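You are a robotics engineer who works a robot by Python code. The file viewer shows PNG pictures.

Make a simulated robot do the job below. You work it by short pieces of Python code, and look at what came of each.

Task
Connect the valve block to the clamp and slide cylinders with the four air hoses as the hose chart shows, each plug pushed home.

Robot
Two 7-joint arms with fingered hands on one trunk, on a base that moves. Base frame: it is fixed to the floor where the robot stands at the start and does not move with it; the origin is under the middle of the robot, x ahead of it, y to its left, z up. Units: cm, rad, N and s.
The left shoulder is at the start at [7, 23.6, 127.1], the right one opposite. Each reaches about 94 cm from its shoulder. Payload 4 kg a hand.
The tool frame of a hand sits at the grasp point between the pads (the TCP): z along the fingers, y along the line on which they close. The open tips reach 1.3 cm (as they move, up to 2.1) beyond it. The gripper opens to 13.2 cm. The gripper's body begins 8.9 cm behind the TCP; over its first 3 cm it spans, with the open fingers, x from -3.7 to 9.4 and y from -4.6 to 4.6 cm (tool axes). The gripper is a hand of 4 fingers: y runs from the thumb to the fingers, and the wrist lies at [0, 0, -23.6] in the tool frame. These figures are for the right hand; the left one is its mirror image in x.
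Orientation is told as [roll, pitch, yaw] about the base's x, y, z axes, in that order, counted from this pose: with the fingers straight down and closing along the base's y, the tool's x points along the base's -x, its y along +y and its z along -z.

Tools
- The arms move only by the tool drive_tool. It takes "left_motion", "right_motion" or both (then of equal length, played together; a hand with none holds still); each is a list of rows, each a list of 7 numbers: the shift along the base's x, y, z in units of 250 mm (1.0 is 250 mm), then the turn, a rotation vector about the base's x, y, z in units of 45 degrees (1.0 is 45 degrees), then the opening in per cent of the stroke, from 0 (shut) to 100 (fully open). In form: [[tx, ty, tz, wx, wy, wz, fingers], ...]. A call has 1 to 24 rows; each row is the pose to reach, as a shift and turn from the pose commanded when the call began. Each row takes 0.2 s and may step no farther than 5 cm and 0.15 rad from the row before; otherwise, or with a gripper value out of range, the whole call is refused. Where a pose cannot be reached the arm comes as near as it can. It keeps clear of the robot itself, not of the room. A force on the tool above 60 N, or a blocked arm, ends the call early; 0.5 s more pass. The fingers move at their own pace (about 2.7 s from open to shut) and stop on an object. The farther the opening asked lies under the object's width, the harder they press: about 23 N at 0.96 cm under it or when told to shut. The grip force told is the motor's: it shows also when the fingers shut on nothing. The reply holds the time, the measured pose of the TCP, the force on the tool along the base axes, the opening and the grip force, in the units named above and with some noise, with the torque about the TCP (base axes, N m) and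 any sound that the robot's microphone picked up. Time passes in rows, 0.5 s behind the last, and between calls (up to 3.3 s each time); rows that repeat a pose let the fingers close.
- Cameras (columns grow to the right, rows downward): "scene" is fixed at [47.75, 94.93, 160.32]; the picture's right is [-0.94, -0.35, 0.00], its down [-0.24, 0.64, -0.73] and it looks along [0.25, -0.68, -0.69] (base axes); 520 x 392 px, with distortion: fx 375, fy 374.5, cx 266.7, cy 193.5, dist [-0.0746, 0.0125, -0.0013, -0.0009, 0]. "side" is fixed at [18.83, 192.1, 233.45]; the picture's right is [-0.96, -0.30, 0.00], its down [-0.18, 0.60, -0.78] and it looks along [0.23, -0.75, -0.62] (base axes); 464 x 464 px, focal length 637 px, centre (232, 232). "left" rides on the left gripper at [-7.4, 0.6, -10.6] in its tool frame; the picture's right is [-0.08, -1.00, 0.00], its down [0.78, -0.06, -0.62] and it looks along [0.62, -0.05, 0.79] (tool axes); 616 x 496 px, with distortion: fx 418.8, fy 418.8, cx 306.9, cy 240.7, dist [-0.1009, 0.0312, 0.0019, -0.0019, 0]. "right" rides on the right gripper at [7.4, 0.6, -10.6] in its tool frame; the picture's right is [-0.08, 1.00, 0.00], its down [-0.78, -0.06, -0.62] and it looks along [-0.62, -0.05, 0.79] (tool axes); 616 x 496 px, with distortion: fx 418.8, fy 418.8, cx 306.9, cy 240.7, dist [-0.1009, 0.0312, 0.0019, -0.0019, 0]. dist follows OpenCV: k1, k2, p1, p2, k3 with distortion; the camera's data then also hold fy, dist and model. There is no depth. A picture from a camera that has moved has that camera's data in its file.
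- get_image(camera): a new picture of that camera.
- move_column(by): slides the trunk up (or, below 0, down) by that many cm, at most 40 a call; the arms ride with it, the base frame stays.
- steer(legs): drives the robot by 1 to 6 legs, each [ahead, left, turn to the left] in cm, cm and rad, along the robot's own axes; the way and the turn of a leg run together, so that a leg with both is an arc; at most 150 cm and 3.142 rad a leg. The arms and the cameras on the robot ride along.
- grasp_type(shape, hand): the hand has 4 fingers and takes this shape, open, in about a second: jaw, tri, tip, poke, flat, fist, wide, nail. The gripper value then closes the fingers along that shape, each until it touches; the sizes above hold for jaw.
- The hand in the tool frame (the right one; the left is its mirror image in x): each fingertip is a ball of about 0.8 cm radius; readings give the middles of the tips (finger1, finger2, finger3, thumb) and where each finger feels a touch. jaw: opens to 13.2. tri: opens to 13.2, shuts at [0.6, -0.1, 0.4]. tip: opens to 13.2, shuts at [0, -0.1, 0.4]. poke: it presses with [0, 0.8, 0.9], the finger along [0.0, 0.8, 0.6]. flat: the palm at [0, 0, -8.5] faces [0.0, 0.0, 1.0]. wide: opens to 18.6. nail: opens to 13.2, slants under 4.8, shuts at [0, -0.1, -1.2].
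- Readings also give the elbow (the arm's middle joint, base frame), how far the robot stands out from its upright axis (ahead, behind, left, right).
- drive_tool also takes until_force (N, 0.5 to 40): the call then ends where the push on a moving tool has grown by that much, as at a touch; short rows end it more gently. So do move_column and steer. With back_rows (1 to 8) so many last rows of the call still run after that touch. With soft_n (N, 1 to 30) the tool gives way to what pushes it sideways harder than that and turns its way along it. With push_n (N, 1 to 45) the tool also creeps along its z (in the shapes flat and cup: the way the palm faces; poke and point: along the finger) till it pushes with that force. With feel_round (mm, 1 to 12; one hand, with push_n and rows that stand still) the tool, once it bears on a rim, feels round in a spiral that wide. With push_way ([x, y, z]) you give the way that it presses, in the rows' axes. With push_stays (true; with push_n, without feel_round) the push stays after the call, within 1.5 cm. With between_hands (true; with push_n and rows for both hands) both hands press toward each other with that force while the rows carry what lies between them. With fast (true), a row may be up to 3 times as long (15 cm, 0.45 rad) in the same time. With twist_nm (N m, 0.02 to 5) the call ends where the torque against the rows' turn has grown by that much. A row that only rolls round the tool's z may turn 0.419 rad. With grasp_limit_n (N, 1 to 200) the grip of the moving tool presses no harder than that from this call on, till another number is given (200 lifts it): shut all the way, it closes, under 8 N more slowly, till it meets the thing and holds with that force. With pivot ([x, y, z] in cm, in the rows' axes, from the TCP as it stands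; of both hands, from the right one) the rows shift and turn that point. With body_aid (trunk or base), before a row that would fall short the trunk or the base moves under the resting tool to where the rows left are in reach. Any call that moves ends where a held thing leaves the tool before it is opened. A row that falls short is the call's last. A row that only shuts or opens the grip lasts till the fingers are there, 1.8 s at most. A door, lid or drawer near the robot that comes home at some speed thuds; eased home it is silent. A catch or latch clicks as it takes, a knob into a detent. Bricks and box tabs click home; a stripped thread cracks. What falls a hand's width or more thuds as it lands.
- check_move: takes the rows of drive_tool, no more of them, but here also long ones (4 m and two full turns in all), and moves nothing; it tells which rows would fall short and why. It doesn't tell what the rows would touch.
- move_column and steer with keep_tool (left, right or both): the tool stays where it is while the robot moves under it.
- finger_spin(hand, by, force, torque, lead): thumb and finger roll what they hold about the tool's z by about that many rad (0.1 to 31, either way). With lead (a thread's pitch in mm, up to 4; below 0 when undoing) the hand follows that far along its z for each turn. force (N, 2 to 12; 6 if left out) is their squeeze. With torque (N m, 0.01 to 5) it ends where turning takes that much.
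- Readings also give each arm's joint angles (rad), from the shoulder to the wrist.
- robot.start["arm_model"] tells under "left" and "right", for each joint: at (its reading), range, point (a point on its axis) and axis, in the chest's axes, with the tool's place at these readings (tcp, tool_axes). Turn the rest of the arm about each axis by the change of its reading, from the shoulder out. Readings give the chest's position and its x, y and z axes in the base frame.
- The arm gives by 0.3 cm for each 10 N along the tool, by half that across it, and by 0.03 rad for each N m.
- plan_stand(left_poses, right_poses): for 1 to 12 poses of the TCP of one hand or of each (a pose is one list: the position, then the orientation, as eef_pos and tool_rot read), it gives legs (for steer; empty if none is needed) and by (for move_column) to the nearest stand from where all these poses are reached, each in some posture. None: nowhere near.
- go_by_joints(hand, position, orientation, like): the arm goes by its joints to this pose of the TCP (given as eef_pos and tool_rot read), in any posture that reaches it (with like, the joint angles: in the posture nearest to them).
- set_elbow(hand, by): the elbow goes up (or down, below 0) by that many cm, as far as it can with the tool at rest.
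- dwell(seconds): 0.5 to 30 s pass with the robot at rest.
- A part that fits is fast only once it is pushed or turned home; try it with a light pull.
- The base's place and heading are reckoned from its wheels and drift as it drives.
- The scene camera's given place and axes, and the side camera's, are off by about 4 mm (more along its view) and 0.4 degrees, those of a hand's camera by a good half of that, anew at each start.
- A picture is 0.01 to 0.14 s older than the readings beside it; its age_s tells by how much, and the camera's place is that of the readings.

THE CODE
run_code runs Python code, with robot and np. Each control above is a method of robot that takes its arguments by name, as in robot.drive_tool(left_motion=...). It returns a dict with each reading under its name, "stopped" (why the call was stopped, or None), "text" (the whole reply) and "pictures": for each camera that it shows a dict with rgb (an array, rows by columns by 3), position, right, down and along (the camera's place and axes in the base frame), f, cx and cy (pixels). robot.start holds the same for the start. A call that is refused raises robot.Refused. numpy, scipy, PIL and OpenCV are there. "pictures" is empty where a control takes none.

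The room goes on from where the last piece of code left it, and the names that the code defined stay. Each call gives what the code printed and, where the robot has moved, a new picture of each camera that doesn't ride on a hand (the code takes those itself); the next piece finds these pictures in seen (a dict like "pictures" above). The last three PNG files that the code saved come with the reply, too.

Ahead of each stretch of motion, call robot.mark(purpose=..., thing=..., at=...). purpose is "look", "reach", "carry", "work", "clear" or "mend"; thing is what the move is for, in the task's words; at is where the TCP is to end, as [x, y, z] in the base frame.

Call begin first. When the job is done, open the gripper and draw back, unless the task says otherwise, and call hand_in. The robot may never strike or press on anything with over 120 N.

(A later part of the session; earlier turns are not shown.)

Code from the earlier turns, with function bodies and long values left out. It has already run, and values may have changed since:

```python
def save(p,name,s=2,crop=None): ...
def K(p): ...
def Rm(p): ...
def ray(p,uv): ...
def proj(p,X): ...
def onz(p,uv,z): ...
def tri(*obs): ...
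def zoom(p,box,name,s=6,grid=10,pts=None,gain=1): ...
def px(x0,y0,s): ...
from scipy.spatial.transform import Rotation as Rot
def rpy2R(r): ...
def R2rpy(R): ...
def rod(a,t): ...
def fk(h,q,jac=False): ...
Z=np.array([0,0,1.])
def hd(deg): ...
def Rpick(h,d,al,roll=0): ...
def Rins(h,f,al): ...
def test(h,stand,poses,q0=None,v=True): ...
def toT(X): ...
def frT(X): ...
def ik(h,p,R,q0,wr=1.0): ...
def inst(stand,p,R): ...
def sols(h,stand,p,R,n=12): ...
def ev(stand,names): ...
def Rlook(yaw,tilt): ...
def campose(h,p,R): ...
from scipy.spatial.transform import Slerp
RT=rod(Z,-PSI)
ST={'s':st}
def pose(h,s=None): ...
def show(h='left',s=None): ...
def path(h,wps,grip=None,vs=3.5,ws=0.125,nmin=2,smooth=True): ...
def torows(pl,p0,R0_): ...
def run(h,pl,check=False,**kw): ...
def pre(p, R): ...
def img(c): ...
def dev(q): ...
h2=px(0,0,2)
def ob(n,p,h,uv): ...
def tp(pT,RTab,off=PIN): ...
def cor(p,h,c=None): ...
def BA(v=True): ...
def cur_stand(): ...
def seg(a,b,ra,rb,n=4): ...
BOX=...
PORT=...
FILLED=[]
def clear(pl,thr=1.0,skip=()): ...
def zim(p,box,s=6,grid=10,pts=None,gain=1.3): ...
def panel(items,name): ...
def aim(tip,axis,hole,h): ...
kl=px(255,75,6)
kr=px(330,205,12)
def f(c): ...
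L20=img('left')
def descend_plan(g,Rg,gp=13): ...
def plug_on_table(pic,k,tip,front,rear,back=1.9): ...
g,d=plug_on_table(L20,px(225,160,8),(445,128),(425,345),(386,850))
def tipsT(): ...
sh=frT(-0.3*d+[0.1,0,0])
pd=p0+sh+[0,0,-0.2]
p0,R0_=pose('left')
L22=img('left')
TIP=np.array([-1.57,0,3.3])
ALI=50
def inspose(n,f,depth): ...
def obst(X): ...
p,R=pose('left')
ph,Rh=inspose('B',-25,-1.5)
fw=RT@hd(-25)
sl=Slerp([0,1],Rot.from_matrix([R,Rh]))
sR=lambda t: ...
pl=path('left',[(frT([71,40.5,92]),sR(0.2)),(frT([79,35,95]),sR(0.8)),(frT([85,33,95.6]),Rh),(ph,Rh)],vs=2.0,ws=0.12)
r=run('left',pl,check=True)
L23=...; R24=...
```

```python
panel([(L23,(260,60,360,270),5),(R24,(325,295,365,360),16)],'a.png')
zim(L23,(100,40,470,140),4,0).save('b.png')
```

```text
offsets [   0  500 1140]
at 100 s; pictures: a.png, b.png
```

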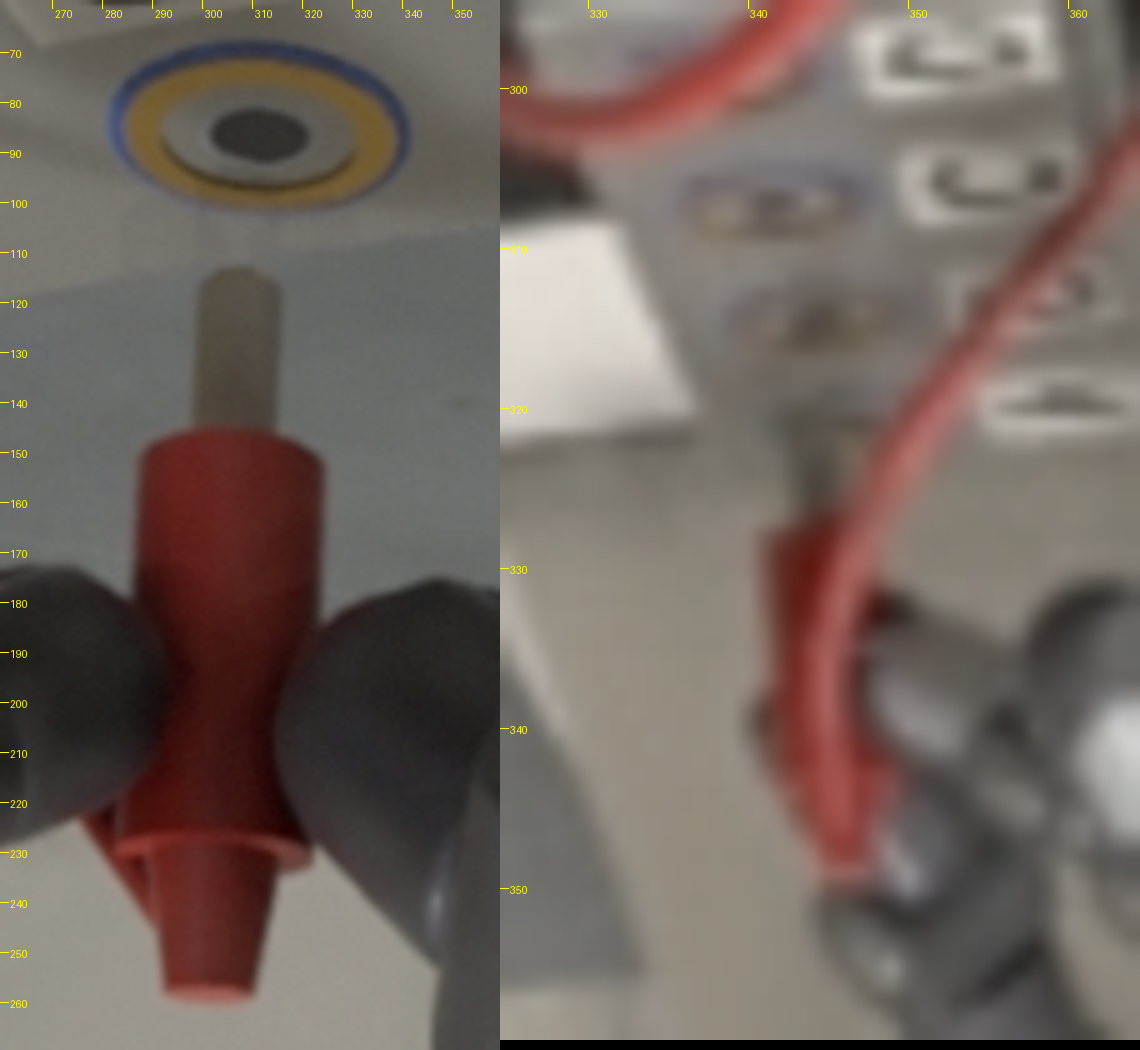

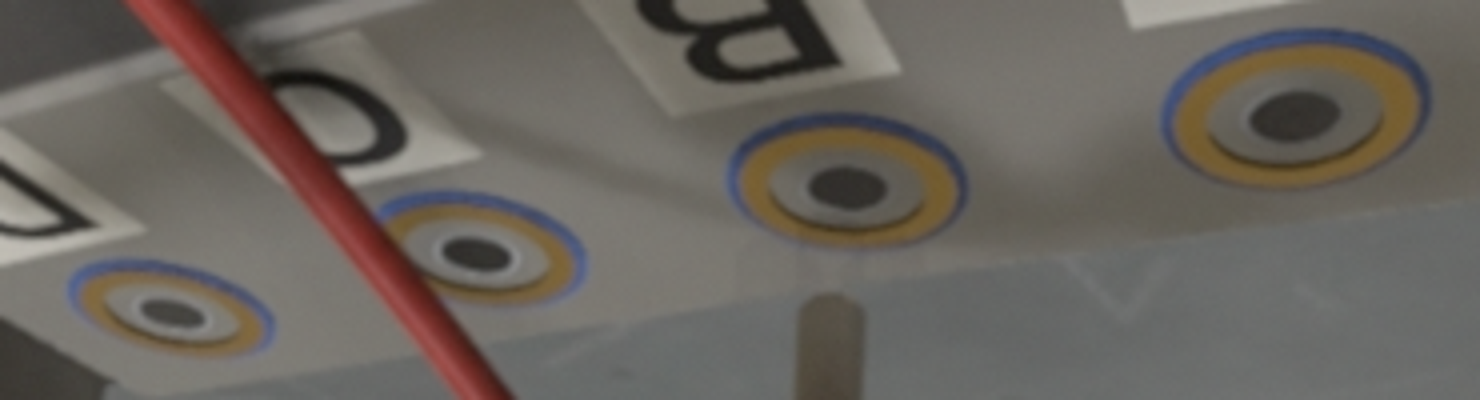

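```python
def meas(Lp,Rp,kl,kr,items):
    cl,cr=cor(Lp,'left'),cor(Rp,'right');p,R=pose('left');Q={}
    for n,u,v in items:
        X,e=tri((cl,kl(*u)),(cr,kr(*v)));Q[n]=X;print(n,toT(X),'tool',R.T@(X-p),e)
    if 'tip' in Q and 'rear' in Q:
        d=toT(Q['tip']-Q['rear']);print('len',np.linalg.norm(d).round(2),'lean',np.degrees(d[:2]/-d[2]))
    if 'tip' in Q and 'hole' in Q: print('hole-tip',toT(Q['hole']-Q['tip']))
    return Q
Q=meas(L23,R24,px(260,60,5),px(325,295,16),[('hole',(259,135),(312,322)),('tip',(240,281),(315,432)),('front',(232,462),(322,548)),('rear',(213,853),(340,778))])
kb=px(100,40,4);cl=cor(L23,'left')
for n,q in [('D',(173,314)),('C',(477,256)),('B',(847,189)),('A',(1294,117))]:
    print(n,toT(onz(cl,kb(*q),Q['hole'][2])));ob(n,L23,'left',kb(*q))
```

```text
hole [90.48 31.67 90.49] tool [-2.35 -0.09  4.05] [array([0.4, 1.1]), array([ 0.1, -0.2])]
tip [90.49 31.61 91.67] tool [-1.55 -0.04  3.17] [array([1.2, 3.1]), array([ 0.3, -0.5])]
front [90.52 31.6  92.96] tool [-0.69 -0.04  2.2 ] [array([0.9, 2.7]), array([ 0.2, -0.5])]
rear [90.55 31.57 95.53] tool [ 0.99 -0.02  0.27] [array([0.1, 0.2]), array([ 0., -0.])]
len 3.86 lean [-0.84  0.57]
hole-tip [-0.01  0.06 -1.18]
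D [90.39 24.21 90.49]
C [90.42 27.93 90.49]
B [90.43 31.67 90.49]
A [90.44 35.43 90.49]
at 100 s; pictures: none, as the robot has not moved
```

```python
def lower(dd,dist,step=0.09,fast=0.0,uf=1.5):
    p,R=pose('left');dd=np.r_[dd[:2],0];pl=[];z=0
    while z<fast-1e-6: z=min(fast,z+0.4);pl.append((p+dd-[0,0,z],R,0))
    if not pl: pl=[(p+dd,R,0)]
    while z<dist and len(pl)<24: z+=step;pl.append((p+dd-[0,0,z],R,0))
    run('left',pl,until_force=uf);show();print('went',toT(pose('left')[0]-p))
def look(boxR,sR=16,name='a.png',boxL=(255,75,355,270)):
    global Lc,Rc,kl,kr
    Lc=img('left');Rc=img('right');panel([(Lc,boxL,6),(Rc,boxR,sR)],name);kl=px(boxL[0],boxL[1],6);kr=px(boxR[0]-600/sR,boxR[1],sR)
robot.mark(purpose='work',thing='red hose plug into valve port B',at=(pose('left')[0]-[0,0,2.6]).tolist())
lower(Q['hole']-Q['tip'],2.1,fast=0.8)
look((325,295,365,360))
```

```text
t 102.3 stopped stopped in row 9 (left hand): the force on the tool changed by as much as was asked; the commanded pose now lies on the row's line, as far along as the tool got | T [89.81 32.   94.11] rpy [0.006, 0.704, 2.541] F [1.0, -0.2, 0.8] M [-0.02, 0.03, 0.03] gap 0.47 grip 2.7
   tips [[-2.35, 9.07, -0.36], [0.03, 0.98, 0.62], [2.22, 9.07, -0.34], [-0.04, -1.47, 0.34]] q [1.248, 0.862, -1.866, 1.388, -0.293, -0.079, -0.079]
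   > left_touch: [-, [0.24, 0.39, 0.7], -, [0.23, -0.74, 0.57]]
   > left joints allow a turn about the tool's z of: [3.316, -5.236]
   > stopped in row 9 (left hand): the force on the tool changed by as much as was asked; the commanded pose now lies on the row's line, as far along as the tool got
went [ 0.11  0.05 -0.98]
offsets [   0  600 1240]
at 102 s; pictures: scene, side, a.png
```

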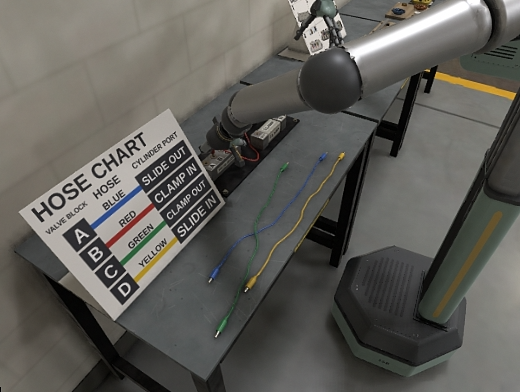

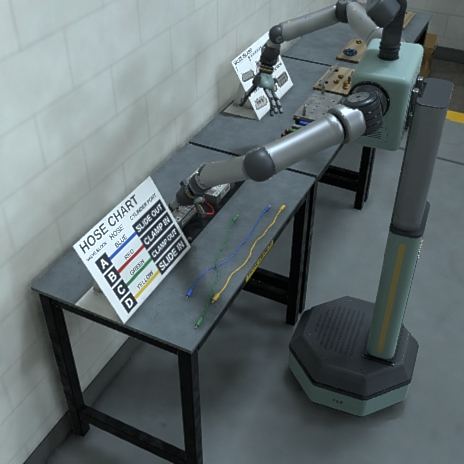

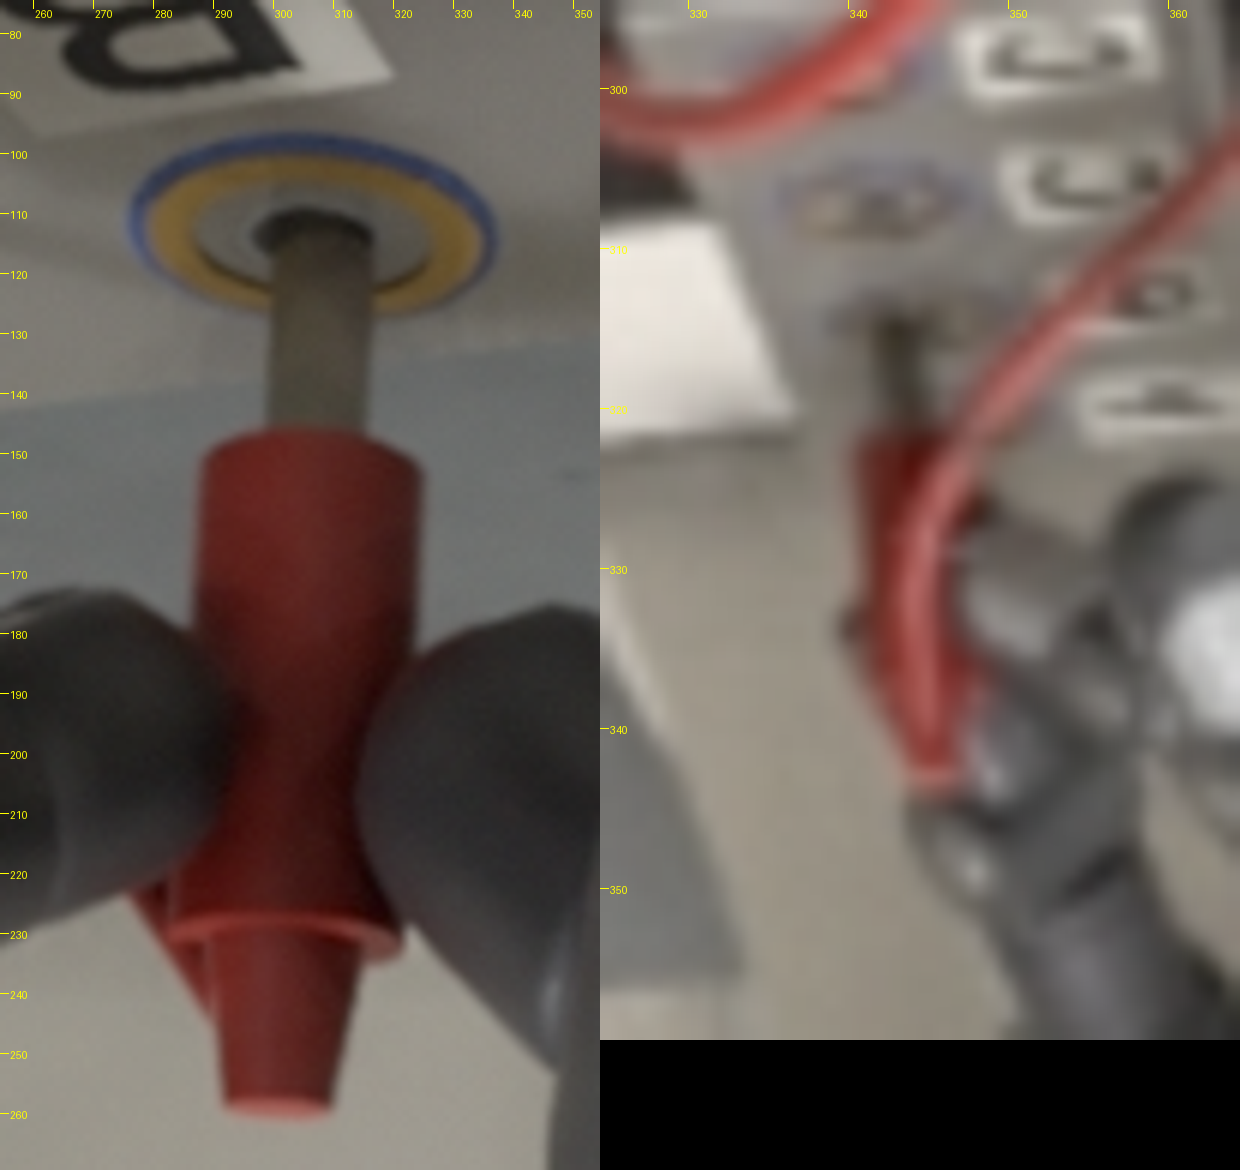

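```python
Q=meas(Lc,Rc,kl,kr,[('hole',(312,230),(910,322)),('tip',(325,247),(888,332))])
dd=Q['hole']-Q['tip'];dd[2]=0;p,R=pose('left')
run('left',[(p+dd*0.5+[0,0,0.05],R,0),(p+dd*0.95+[0,0,0.05],R,0),(p+dd*0.95,R,0)]+[(p+dd*0.95-[0,0,0.09*i],R,0) for i in range(1,10)],until_force=2.0);show();print(toT(pose('left')[0]-p))
look((325,295,365,360))
```

```text
hole [90.5  31.58 90.51] tool [-1.71  0.07  3.27] [array([0.3, 0.8]), array([ 0.1, -0.1])]
tip [90.72 31.59 90.55] tool [-1.54 -0.03  3.36] [array([0.8, 2.1]), array([ 0.2, -0.4])]
hole-tip [-0.22 -0.01 -0.04]
t 104.8 stopped stopped in row 10 (left hand): the force on the tool changed by as much as was asked; the commanded pose now lies on the row's line, as far along as the tool got | T [89.5  32.1  93.62] rpy [0.006, 0.704, 2.541] F [-0.3, 0.7, 1.3] M [0.03, -0.01, -0.01] gap 0.48 grip 2.9
   tips [[-2.35, 9.07, -0.36], [0.03, 0.98, 0.62], [2.22, 9.07, -0.34], [-0.04, -1.47, 0.34]] q [1.239, 0.864, -1.864, 1.389, -0.286, -0.08, -0.082]
   > left_touch: [-, [0.16, 0.41, 0.6], -, [0.13, -0.7, 0.59]]
   > left joints allow a turn about the tool's z of: [3.316, -5.236]
   > stopped in row 10 (left hand): the force on the tool changed by as much as was asked; the commanded pose now lies on the row's line, as far along as the tool got
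[-0.31  0.1  -0.49]
offsets [   0  600 1240]
at 105 s; pictures: scene, side, a.png
```

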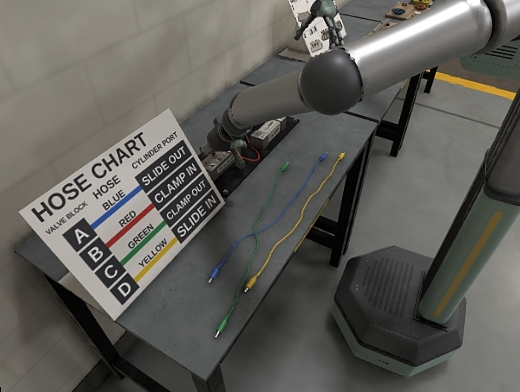

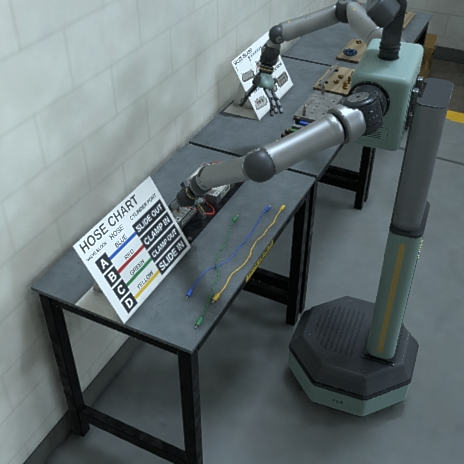

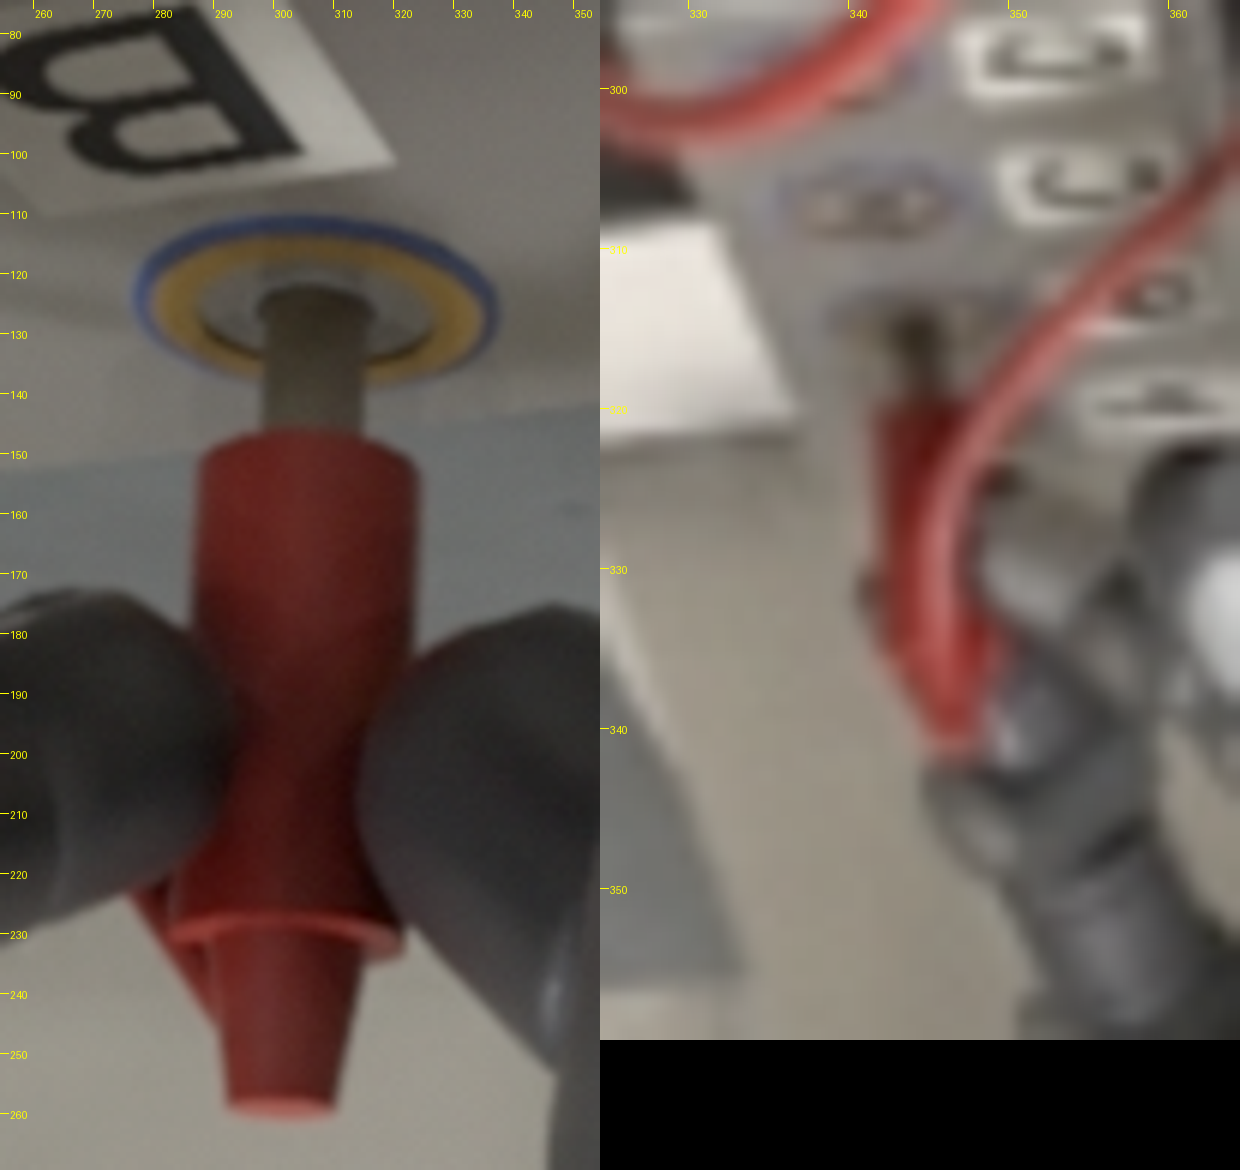

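```python
def recentre(fw,adv=0.7,up=0.15):
    p,R=pose('left');d=adv*fw+[0,0,up]
    run('left',[(p+[0,0,0.05],R,11),(p+0.6*d,R,11),(p+d,R,11),(p+d,R,11)]);show()
recentre(fw,0.72,0.2);look((325,295,365,360))
```

```text
t 106.5 stopped None | T [90.26 31.63 93.81] rpy [0.006, 0.704, 2.541] F [-0.6, 0.5, 0.7] M [0.01, -0.01, 0.02] gap 1.42 grip 0.1
   tips [[-2.3, 10.11, -0.99], [0.02, 1.52, 0.49], [2.31, 10.22, -1.16], [-0.01, -1.73, 0.4]] q [1.241, 0.845, -1.859, 1.372, -0.295, -0.079, -0.077]
   > left joints allow a turn about the tool's z of: [3.316, -5.236]
offsets [   0  600 1240]
at 106 s; pictures: scene, side, a.png
```

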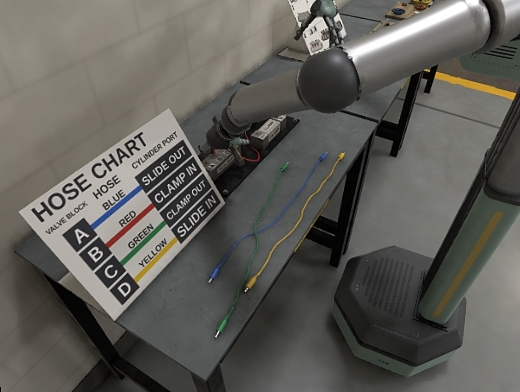

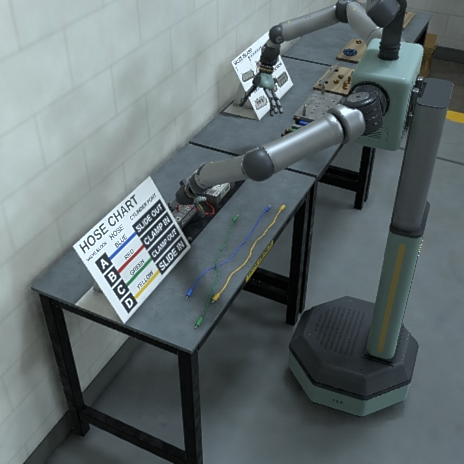

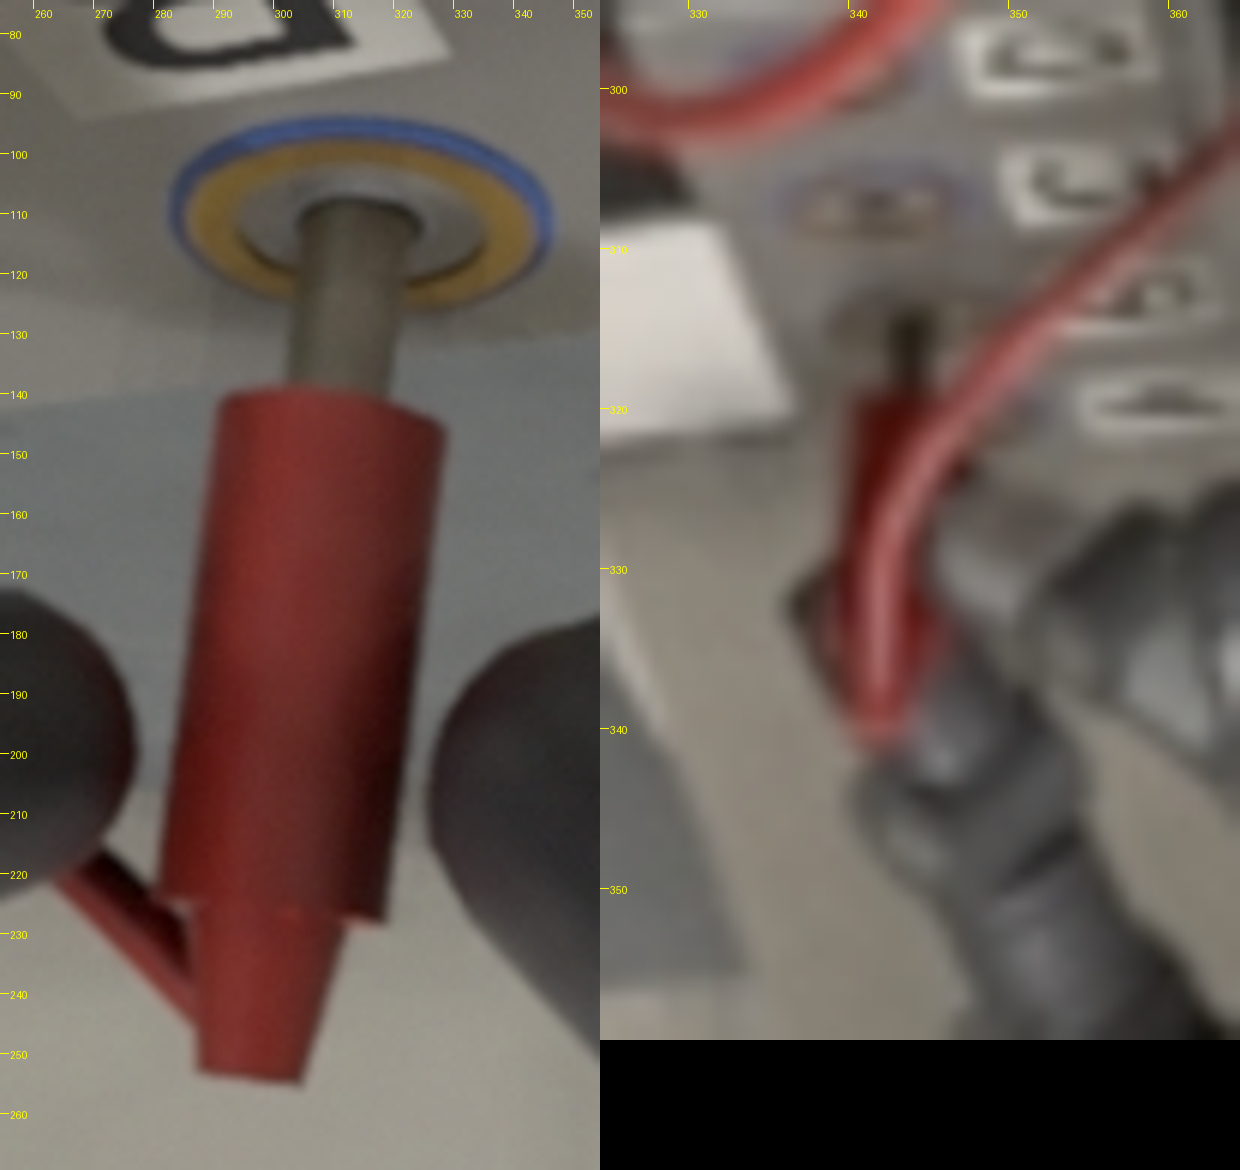

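```python
def axis_off(Q):
    p,R=pose('left');a_=Q['rear']-Q['hole'];a_/=np.linalg.norm(a_);c_=p+R@np.array([0,0.05,0.5])
    near=Q['hole']+a_*((c_-Q['hole'])@a_);d=toT(a_)
    print('lean',np.degrees(d[:2]/d[2]),'to axis',toT(near-c_),'fwd',round((near-c_)@fw,2),'pinch height',round((c_-Q['hole'])[2],2));return near-c_,Q['hole']-near
Q=meas(Lc,Rc,kl,kr,[('hole',(360,222),(910,322)),('rear',(272,908),(882,635))])
off,back=axis_off(Q)
```

```text
hole [90.52 31.68 90.48] tool [-1.99 -0.17  2.68] [array([0.3, 0.9]), array([ 0.1, -0.1])]
rear [91.03 31.14 94.11] tool [0.89 0.12 0.36] [array([-0.3, -1. ]), array([-0. ,  0.2])]
lean [ 8.08 -8.61] to axis [ 0.39 -0.19 -0.08] fwd 0.44 pinch height 2.95
at 106 s; pictures: none, as the robot has not moved
```

```python
p,R=pose('left');d=np.r_[off[:2],0.0]
run('left',[(p+0.6*d,R,11),(p+d,R,11),(p+d,R,0),(p+d,R,0),(p+d,R,0)],grasp_limit_n=20);show()
look((325,295,365,360))
```

```text
t 108.7 stopped None | T [90.68 31.38 93.88] rpy [0.005, 0.704, 2.541] F [-0.2, 0.3, 0.3] M [-0.01, 0.01, 0.0] gap 0.62 grip 20.3
   tips [[-2.3, 8.22, 0.15], [0.07, 1.2, 0.56], [2.26, 8.35, 0.25], [0.0, -1.23, 0.33]] q [1.241, 0.831, -1.855, 1.351, -0.298, -0.072, -0.077]
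   > left_mean force: [0.3, 0.41, 0.25]
   > left_touch: [-, [0.09, 0.74, 0.53], -, [0.01, -0.6, 0.39]]
   > right_mean force: [-0.01, -0.11, -0.04]
   > left joints allow a turn about the tool's z of: [3.316, -5.236]
offsets [   0  600 1240]
at 109 s; pictures: scene, side, a.png
```

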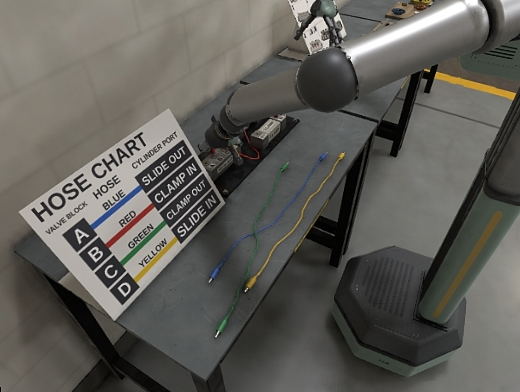

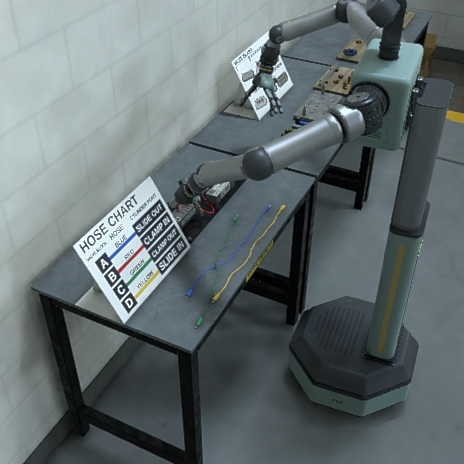

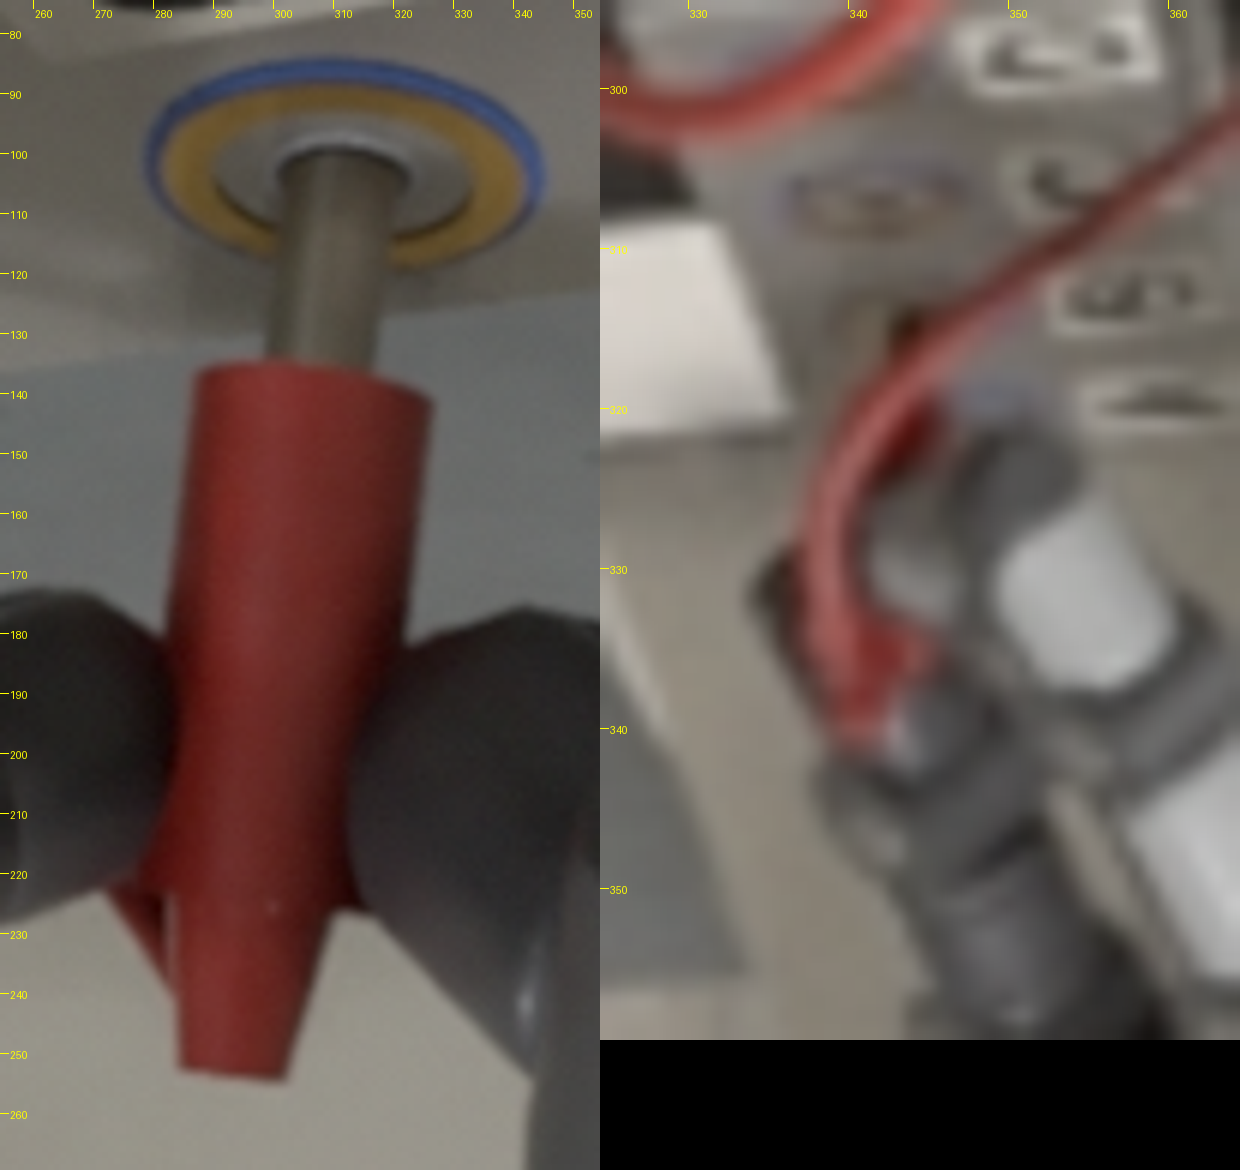

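```python
Q=meas(Lc,Rc,kl,kr,[('hole',(342,174),(910,322)),('rear',(248,900),(878,640)),('cone',(233,1072),(865,735))])
off,back=axis_off(Q)
def upright(Q,frac=1.0,push=2.0,n=4):
    p,R=pose('left');a_=Q['rear']-Q['hole'];a_/=np.linalg.norm(a_);v=np.cross(a_,Z);rv=v/np.linalg.norm(v)*np.arcsin(np.linalg.norm(v))*frac
    pl=[]
    for t in np.linspace(0,1,n+1)[1:]:
        dR=Rot.from_rotvec(rv*t).as_matrix();pl.append((Q['hole']+dR@(p-Q['hole'])-[0,0,0.12*t],dR@R,0))
    return pl
pl=upright(Q,0.9);clear(pl+[(pl[-1][0]-[0,0,1.2],pl[-1][1])],2.0)
run('left',pl,until_force=8);show();look((325,295,365,360))
```

```text
hole [90.5  31.64 90.48] tool [-2.41 -0.17  2.41] [array([0.7, 1.8]), array([ 0.2, -0.2])]
rear [91.06 31.08 94.13] tool [0.52 0.11 0.11] [array([0.2, 0.7]), array([ 0. , -0.1])]
cone [91.23 31.   95.07] tool [ 1.27  0.11 -0.48] [array([0.9, 3.4]), array([ 0.1, -0.6])]
lean [ 8.69 -8.76] to axis [ 0.01 -0.02 -0.  ] fwd 0.01 pinch height 3.02
clearance< 2.0 {('finger', 'valve'): (1.32, 4), ('thumb', 'valve'): (1.11, 4), ('thumb', 'chart'): (1.92, 4)}
t 109.9 stopped None | T [90.16 31.93 93.88] rpy [0.106, 0.876, 2.615] F [1.2, 0.5, 0.4] M [0.0, 0.01, -0.01] gap 0.62 grip 19.9
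   tips [[-2.29, 7.78, 0.34], [0.07, 1.2, 0.56], [2.31, 7.91, 0.41], [0.0, -1.23, 0.33]] q [1.122, 0.895, -1.82, 1.351, -0.054, 0.023, -0.122]
   > left_touch: [-, [-0.01, 0.74, 0.54], -, [0.01, -0.65, 0.43]]
   > left joints allow a turn about the tool's z of: [3.316, -5.236]
offsets [   0  600 1240]
at 110 s; pictures: scene, side, a.png
```

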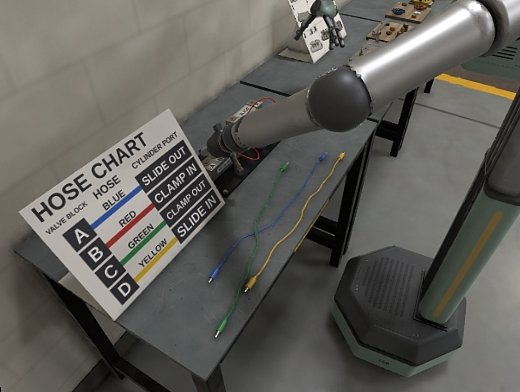

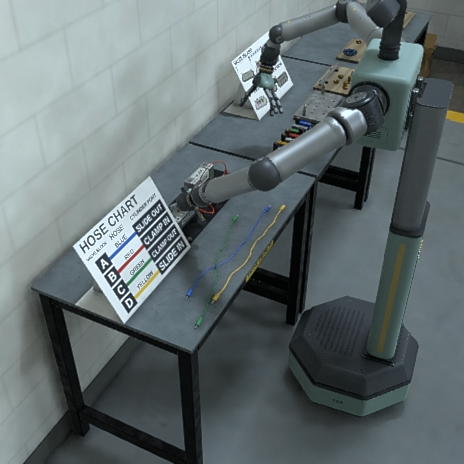

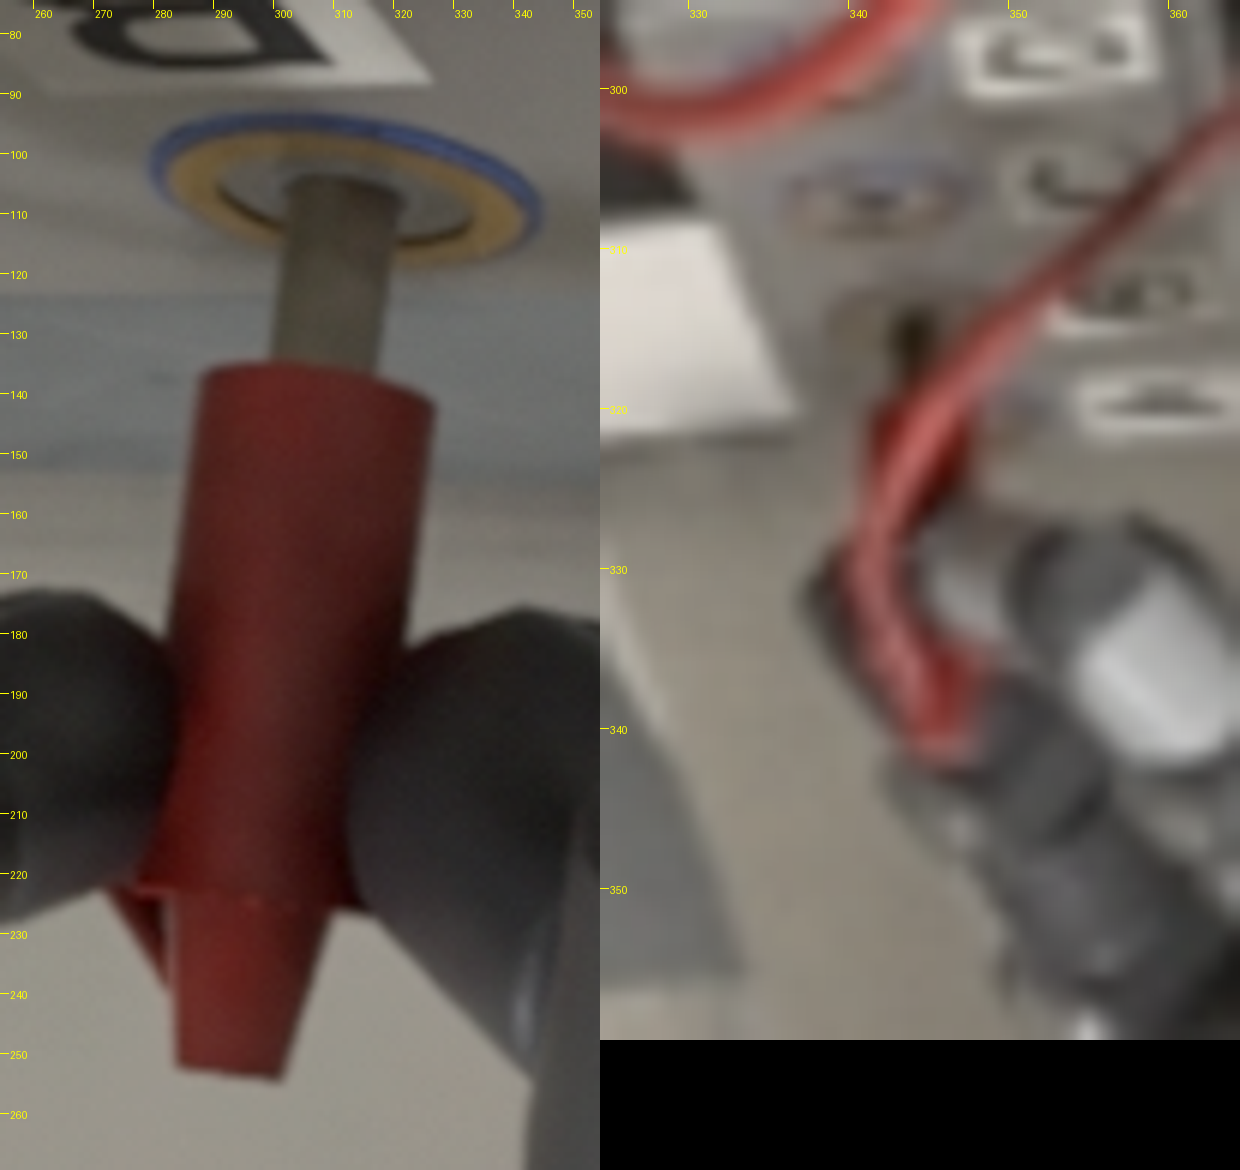

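```python
def pushhome(d=np.zeros(3),n=15,step=0.125):
    p,R=pose('left')
    run('left',[(p+d*min(1,i/3)-[0,0,step*i],R,0) for i in range(1,n+1)],until_force=16);show();print('went',toT(pose('left')[0]-p))
pushhome();look((325,295,365,360))
```

```text
t 113.4 stopped stopped in row 15 (left hand): the force on the tool changed by as much as was asked; the commanded pose now lies on the row's line, as far along as the tool got | T [90.34 31.96 93.28] rpy [0.105, 0.89, 2.615] F [-0.1, 0.5, 4.0] M [-0.05, -0.02, -0.01] gap 0.69 grip 20.3
   tips [[-2.29, 7.78, 0.34], [0.07, 1.2, 0.56], [2.31, 7.91, 0.41], [0.0, -1.23, 0.33]] q [1.098, 0.883, -1.81, 1.325, -0.03, 0.035, -0.133]
   > left_touch: [-, [0.05, 0.61, 0.52], -, [-0.06, -0.49, 0.37]]
   > left joints allow a turn about the tool's z of: [3.316, -5.236]
   > stopped in row 15 (left hand): the force on the tool changed by as much as was asked; the commanded pose now lies on the row's line, as far along as the tool got
went [ 0.19  0.03 -0.6 ]
offsets [   0  600 1240]
at 113 s; pictures: scene, side, a.png
```

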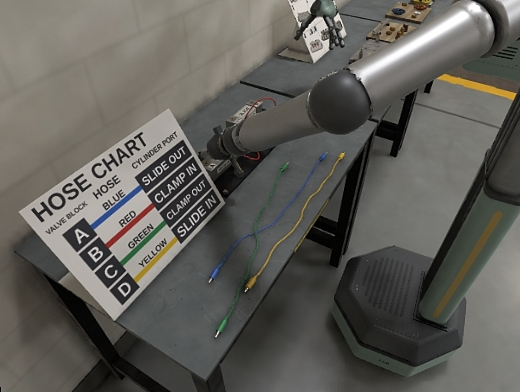

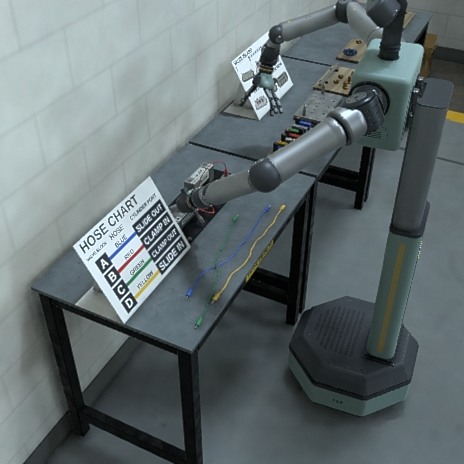

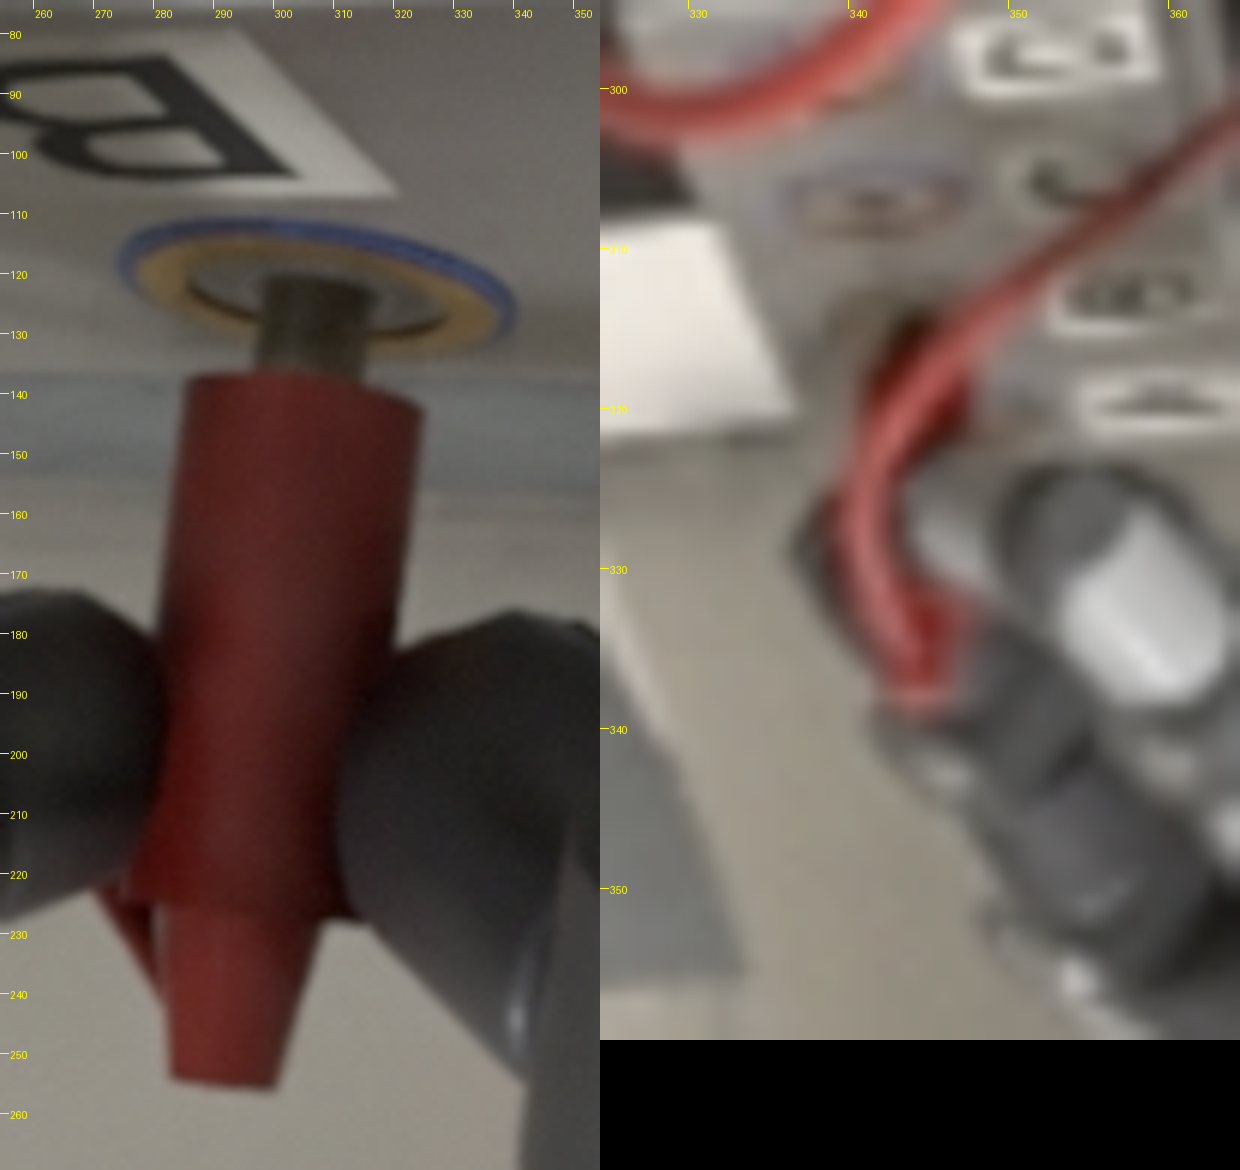

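```python
def pushhome(d=np.zeros(3),n=15,step=0.125,uf=24):
    p,R=pose('left')
    run('left',[(p+d*min(1,i/5)-[0,0,step*i],R,0) for i in range(1,n+1)],until_force=uf);show();print('went',toT(pose('left')[0]-p))
pushhome(-0.3*fw,n=13,step=0.13,uf=20);look((325,295,365,360))
```

```text
t 116.2 stopped None | T [90.21 32.   92.45] rpy [0.106, 0.895, 2.616] F [-1.9, 1.8, 20.8] M [-0.08, -0.04, -0.02] gap 0.69 grip 20.0
   tips [[-2.29, 7.78, 0.34], [0.07, 1.2, 0.56], [2.31, 7.91, 0.41], [0.07, -1.08, 0.32]] q [1.077, 0.869, -1.805, 1.295, -0.012, 0.049, -0.138]
   > left_touch: [-, [-0.03, 0.81, 0.43], -, [0.03, -0.51, 0.34]]
   > left joints allow a turn about the tool's z of: [3.316, -5.411]
   > heard: snap
went [-0.14  0.04 -0.83]
offsets [   0  600 1240]
at 116 s; pictures: scene, side, a.png
```

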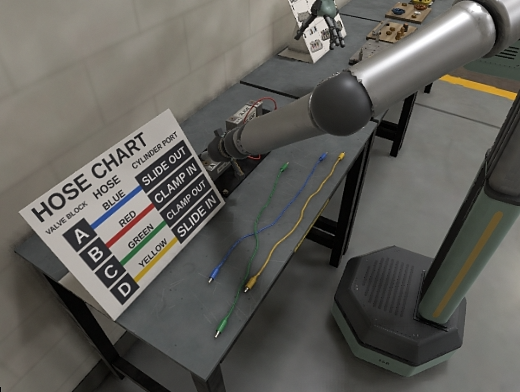

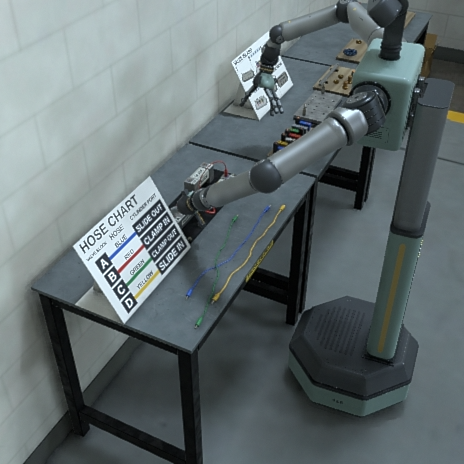

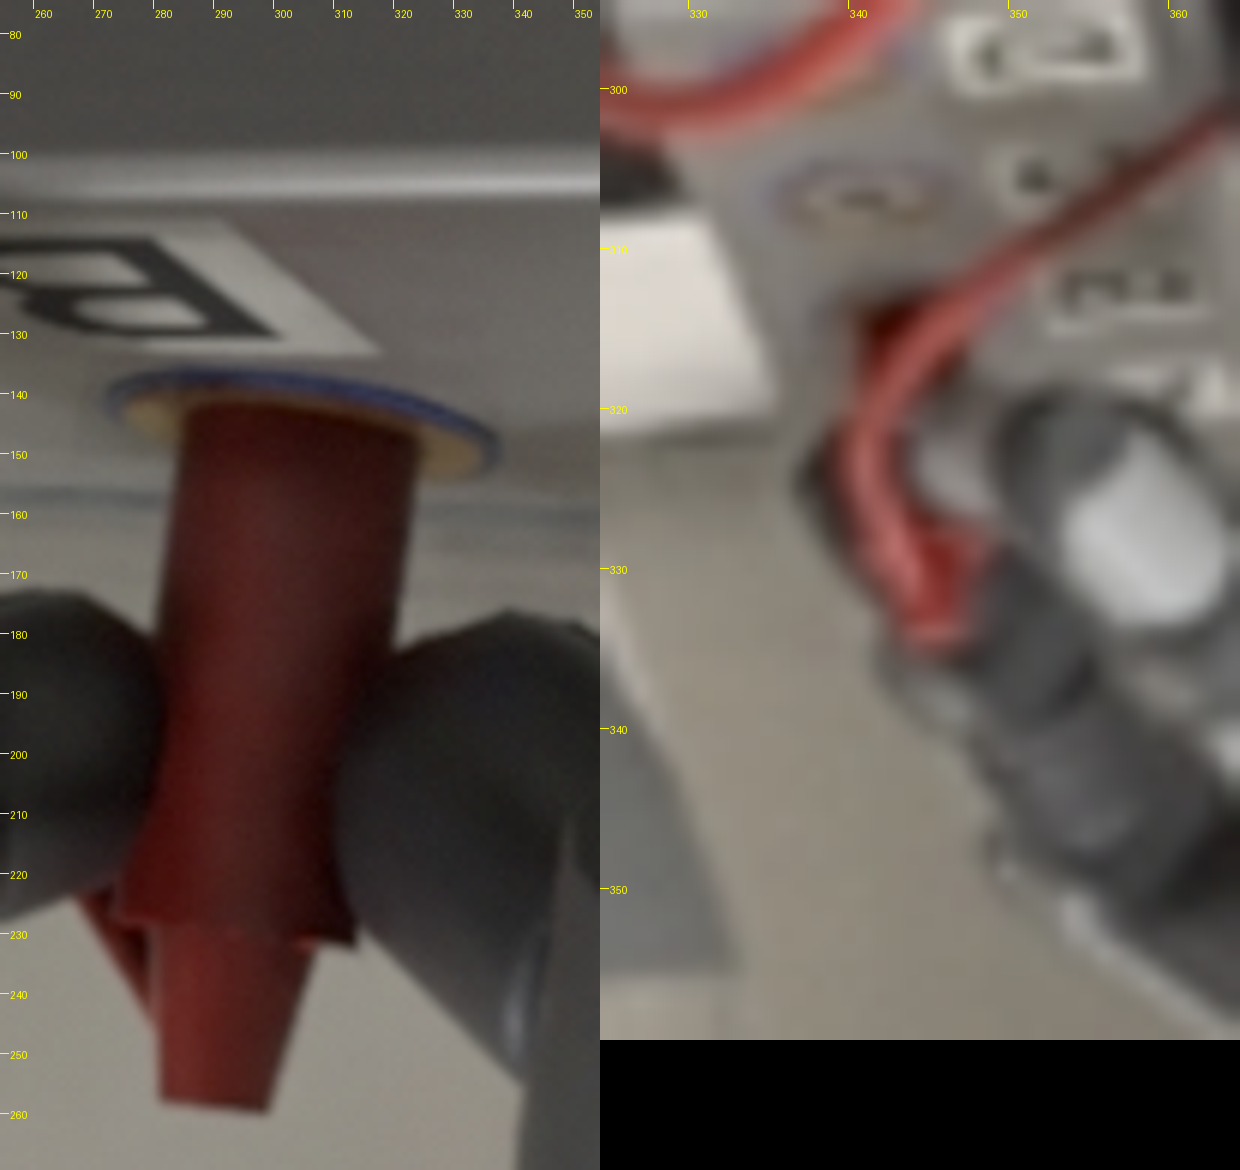

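```python
FILLED.append('B')
def release(fw,unload,gp=16,back=3.0,up=1.5):
    p,R=pose('left');robot.mark(purpose='clear',thing='plug pushed home',at=(p-back*fw+[0,0,up]).tolist())
    q=p+[0,0,unload]
    run('left',[(p+[0,0,unload*0.6],R,0),(q,R,0),(q,R,gp)]+[(q,R,gp)]*3)
    if ST['s']['left_finger_gap']<1.5: run('left',[(pose('left')[0],pose('left')[1],gp)]*2)
    p,R=pose('left')
    run('left',[(p+t*(-back*fw+[0,0,up]),R,gp) for t in (0.2,0.6,1)]);show()
release(fw,1.15)
L25=img('left');SCn=img('scene');R26=img('right')
zim(L25,(0,0,616,496),2,50).save('a.png');zim(SCn,(195,190,300,345),7).save('b.png');zim(R26,(280,220,480,400),6,10).save('c.png')
```

```text
t 119.6 stopped None | T [87.13 33.21 93.93] rpy [0.105, 0.876, 2.615] F [-0.5, -0.3, 0.3] M [-0.05, -0.02, 0.02] gap 1.96 grip 0.1
   tips [[-2.31, 10.33, -1.14], [0.01, 1.8, 0.55], [2.3, 10.23, -1.26], [-0.03, -2.01, 0.49]] q [1.093, 0.983, -1.803, 1.447, -0.04, 0.005, -0.157]
   > left joints allow a turn about the tool's z of: [3.142, -5.061]
at 120 s; pictures: scene, side, a.png, b.png, c.png
```

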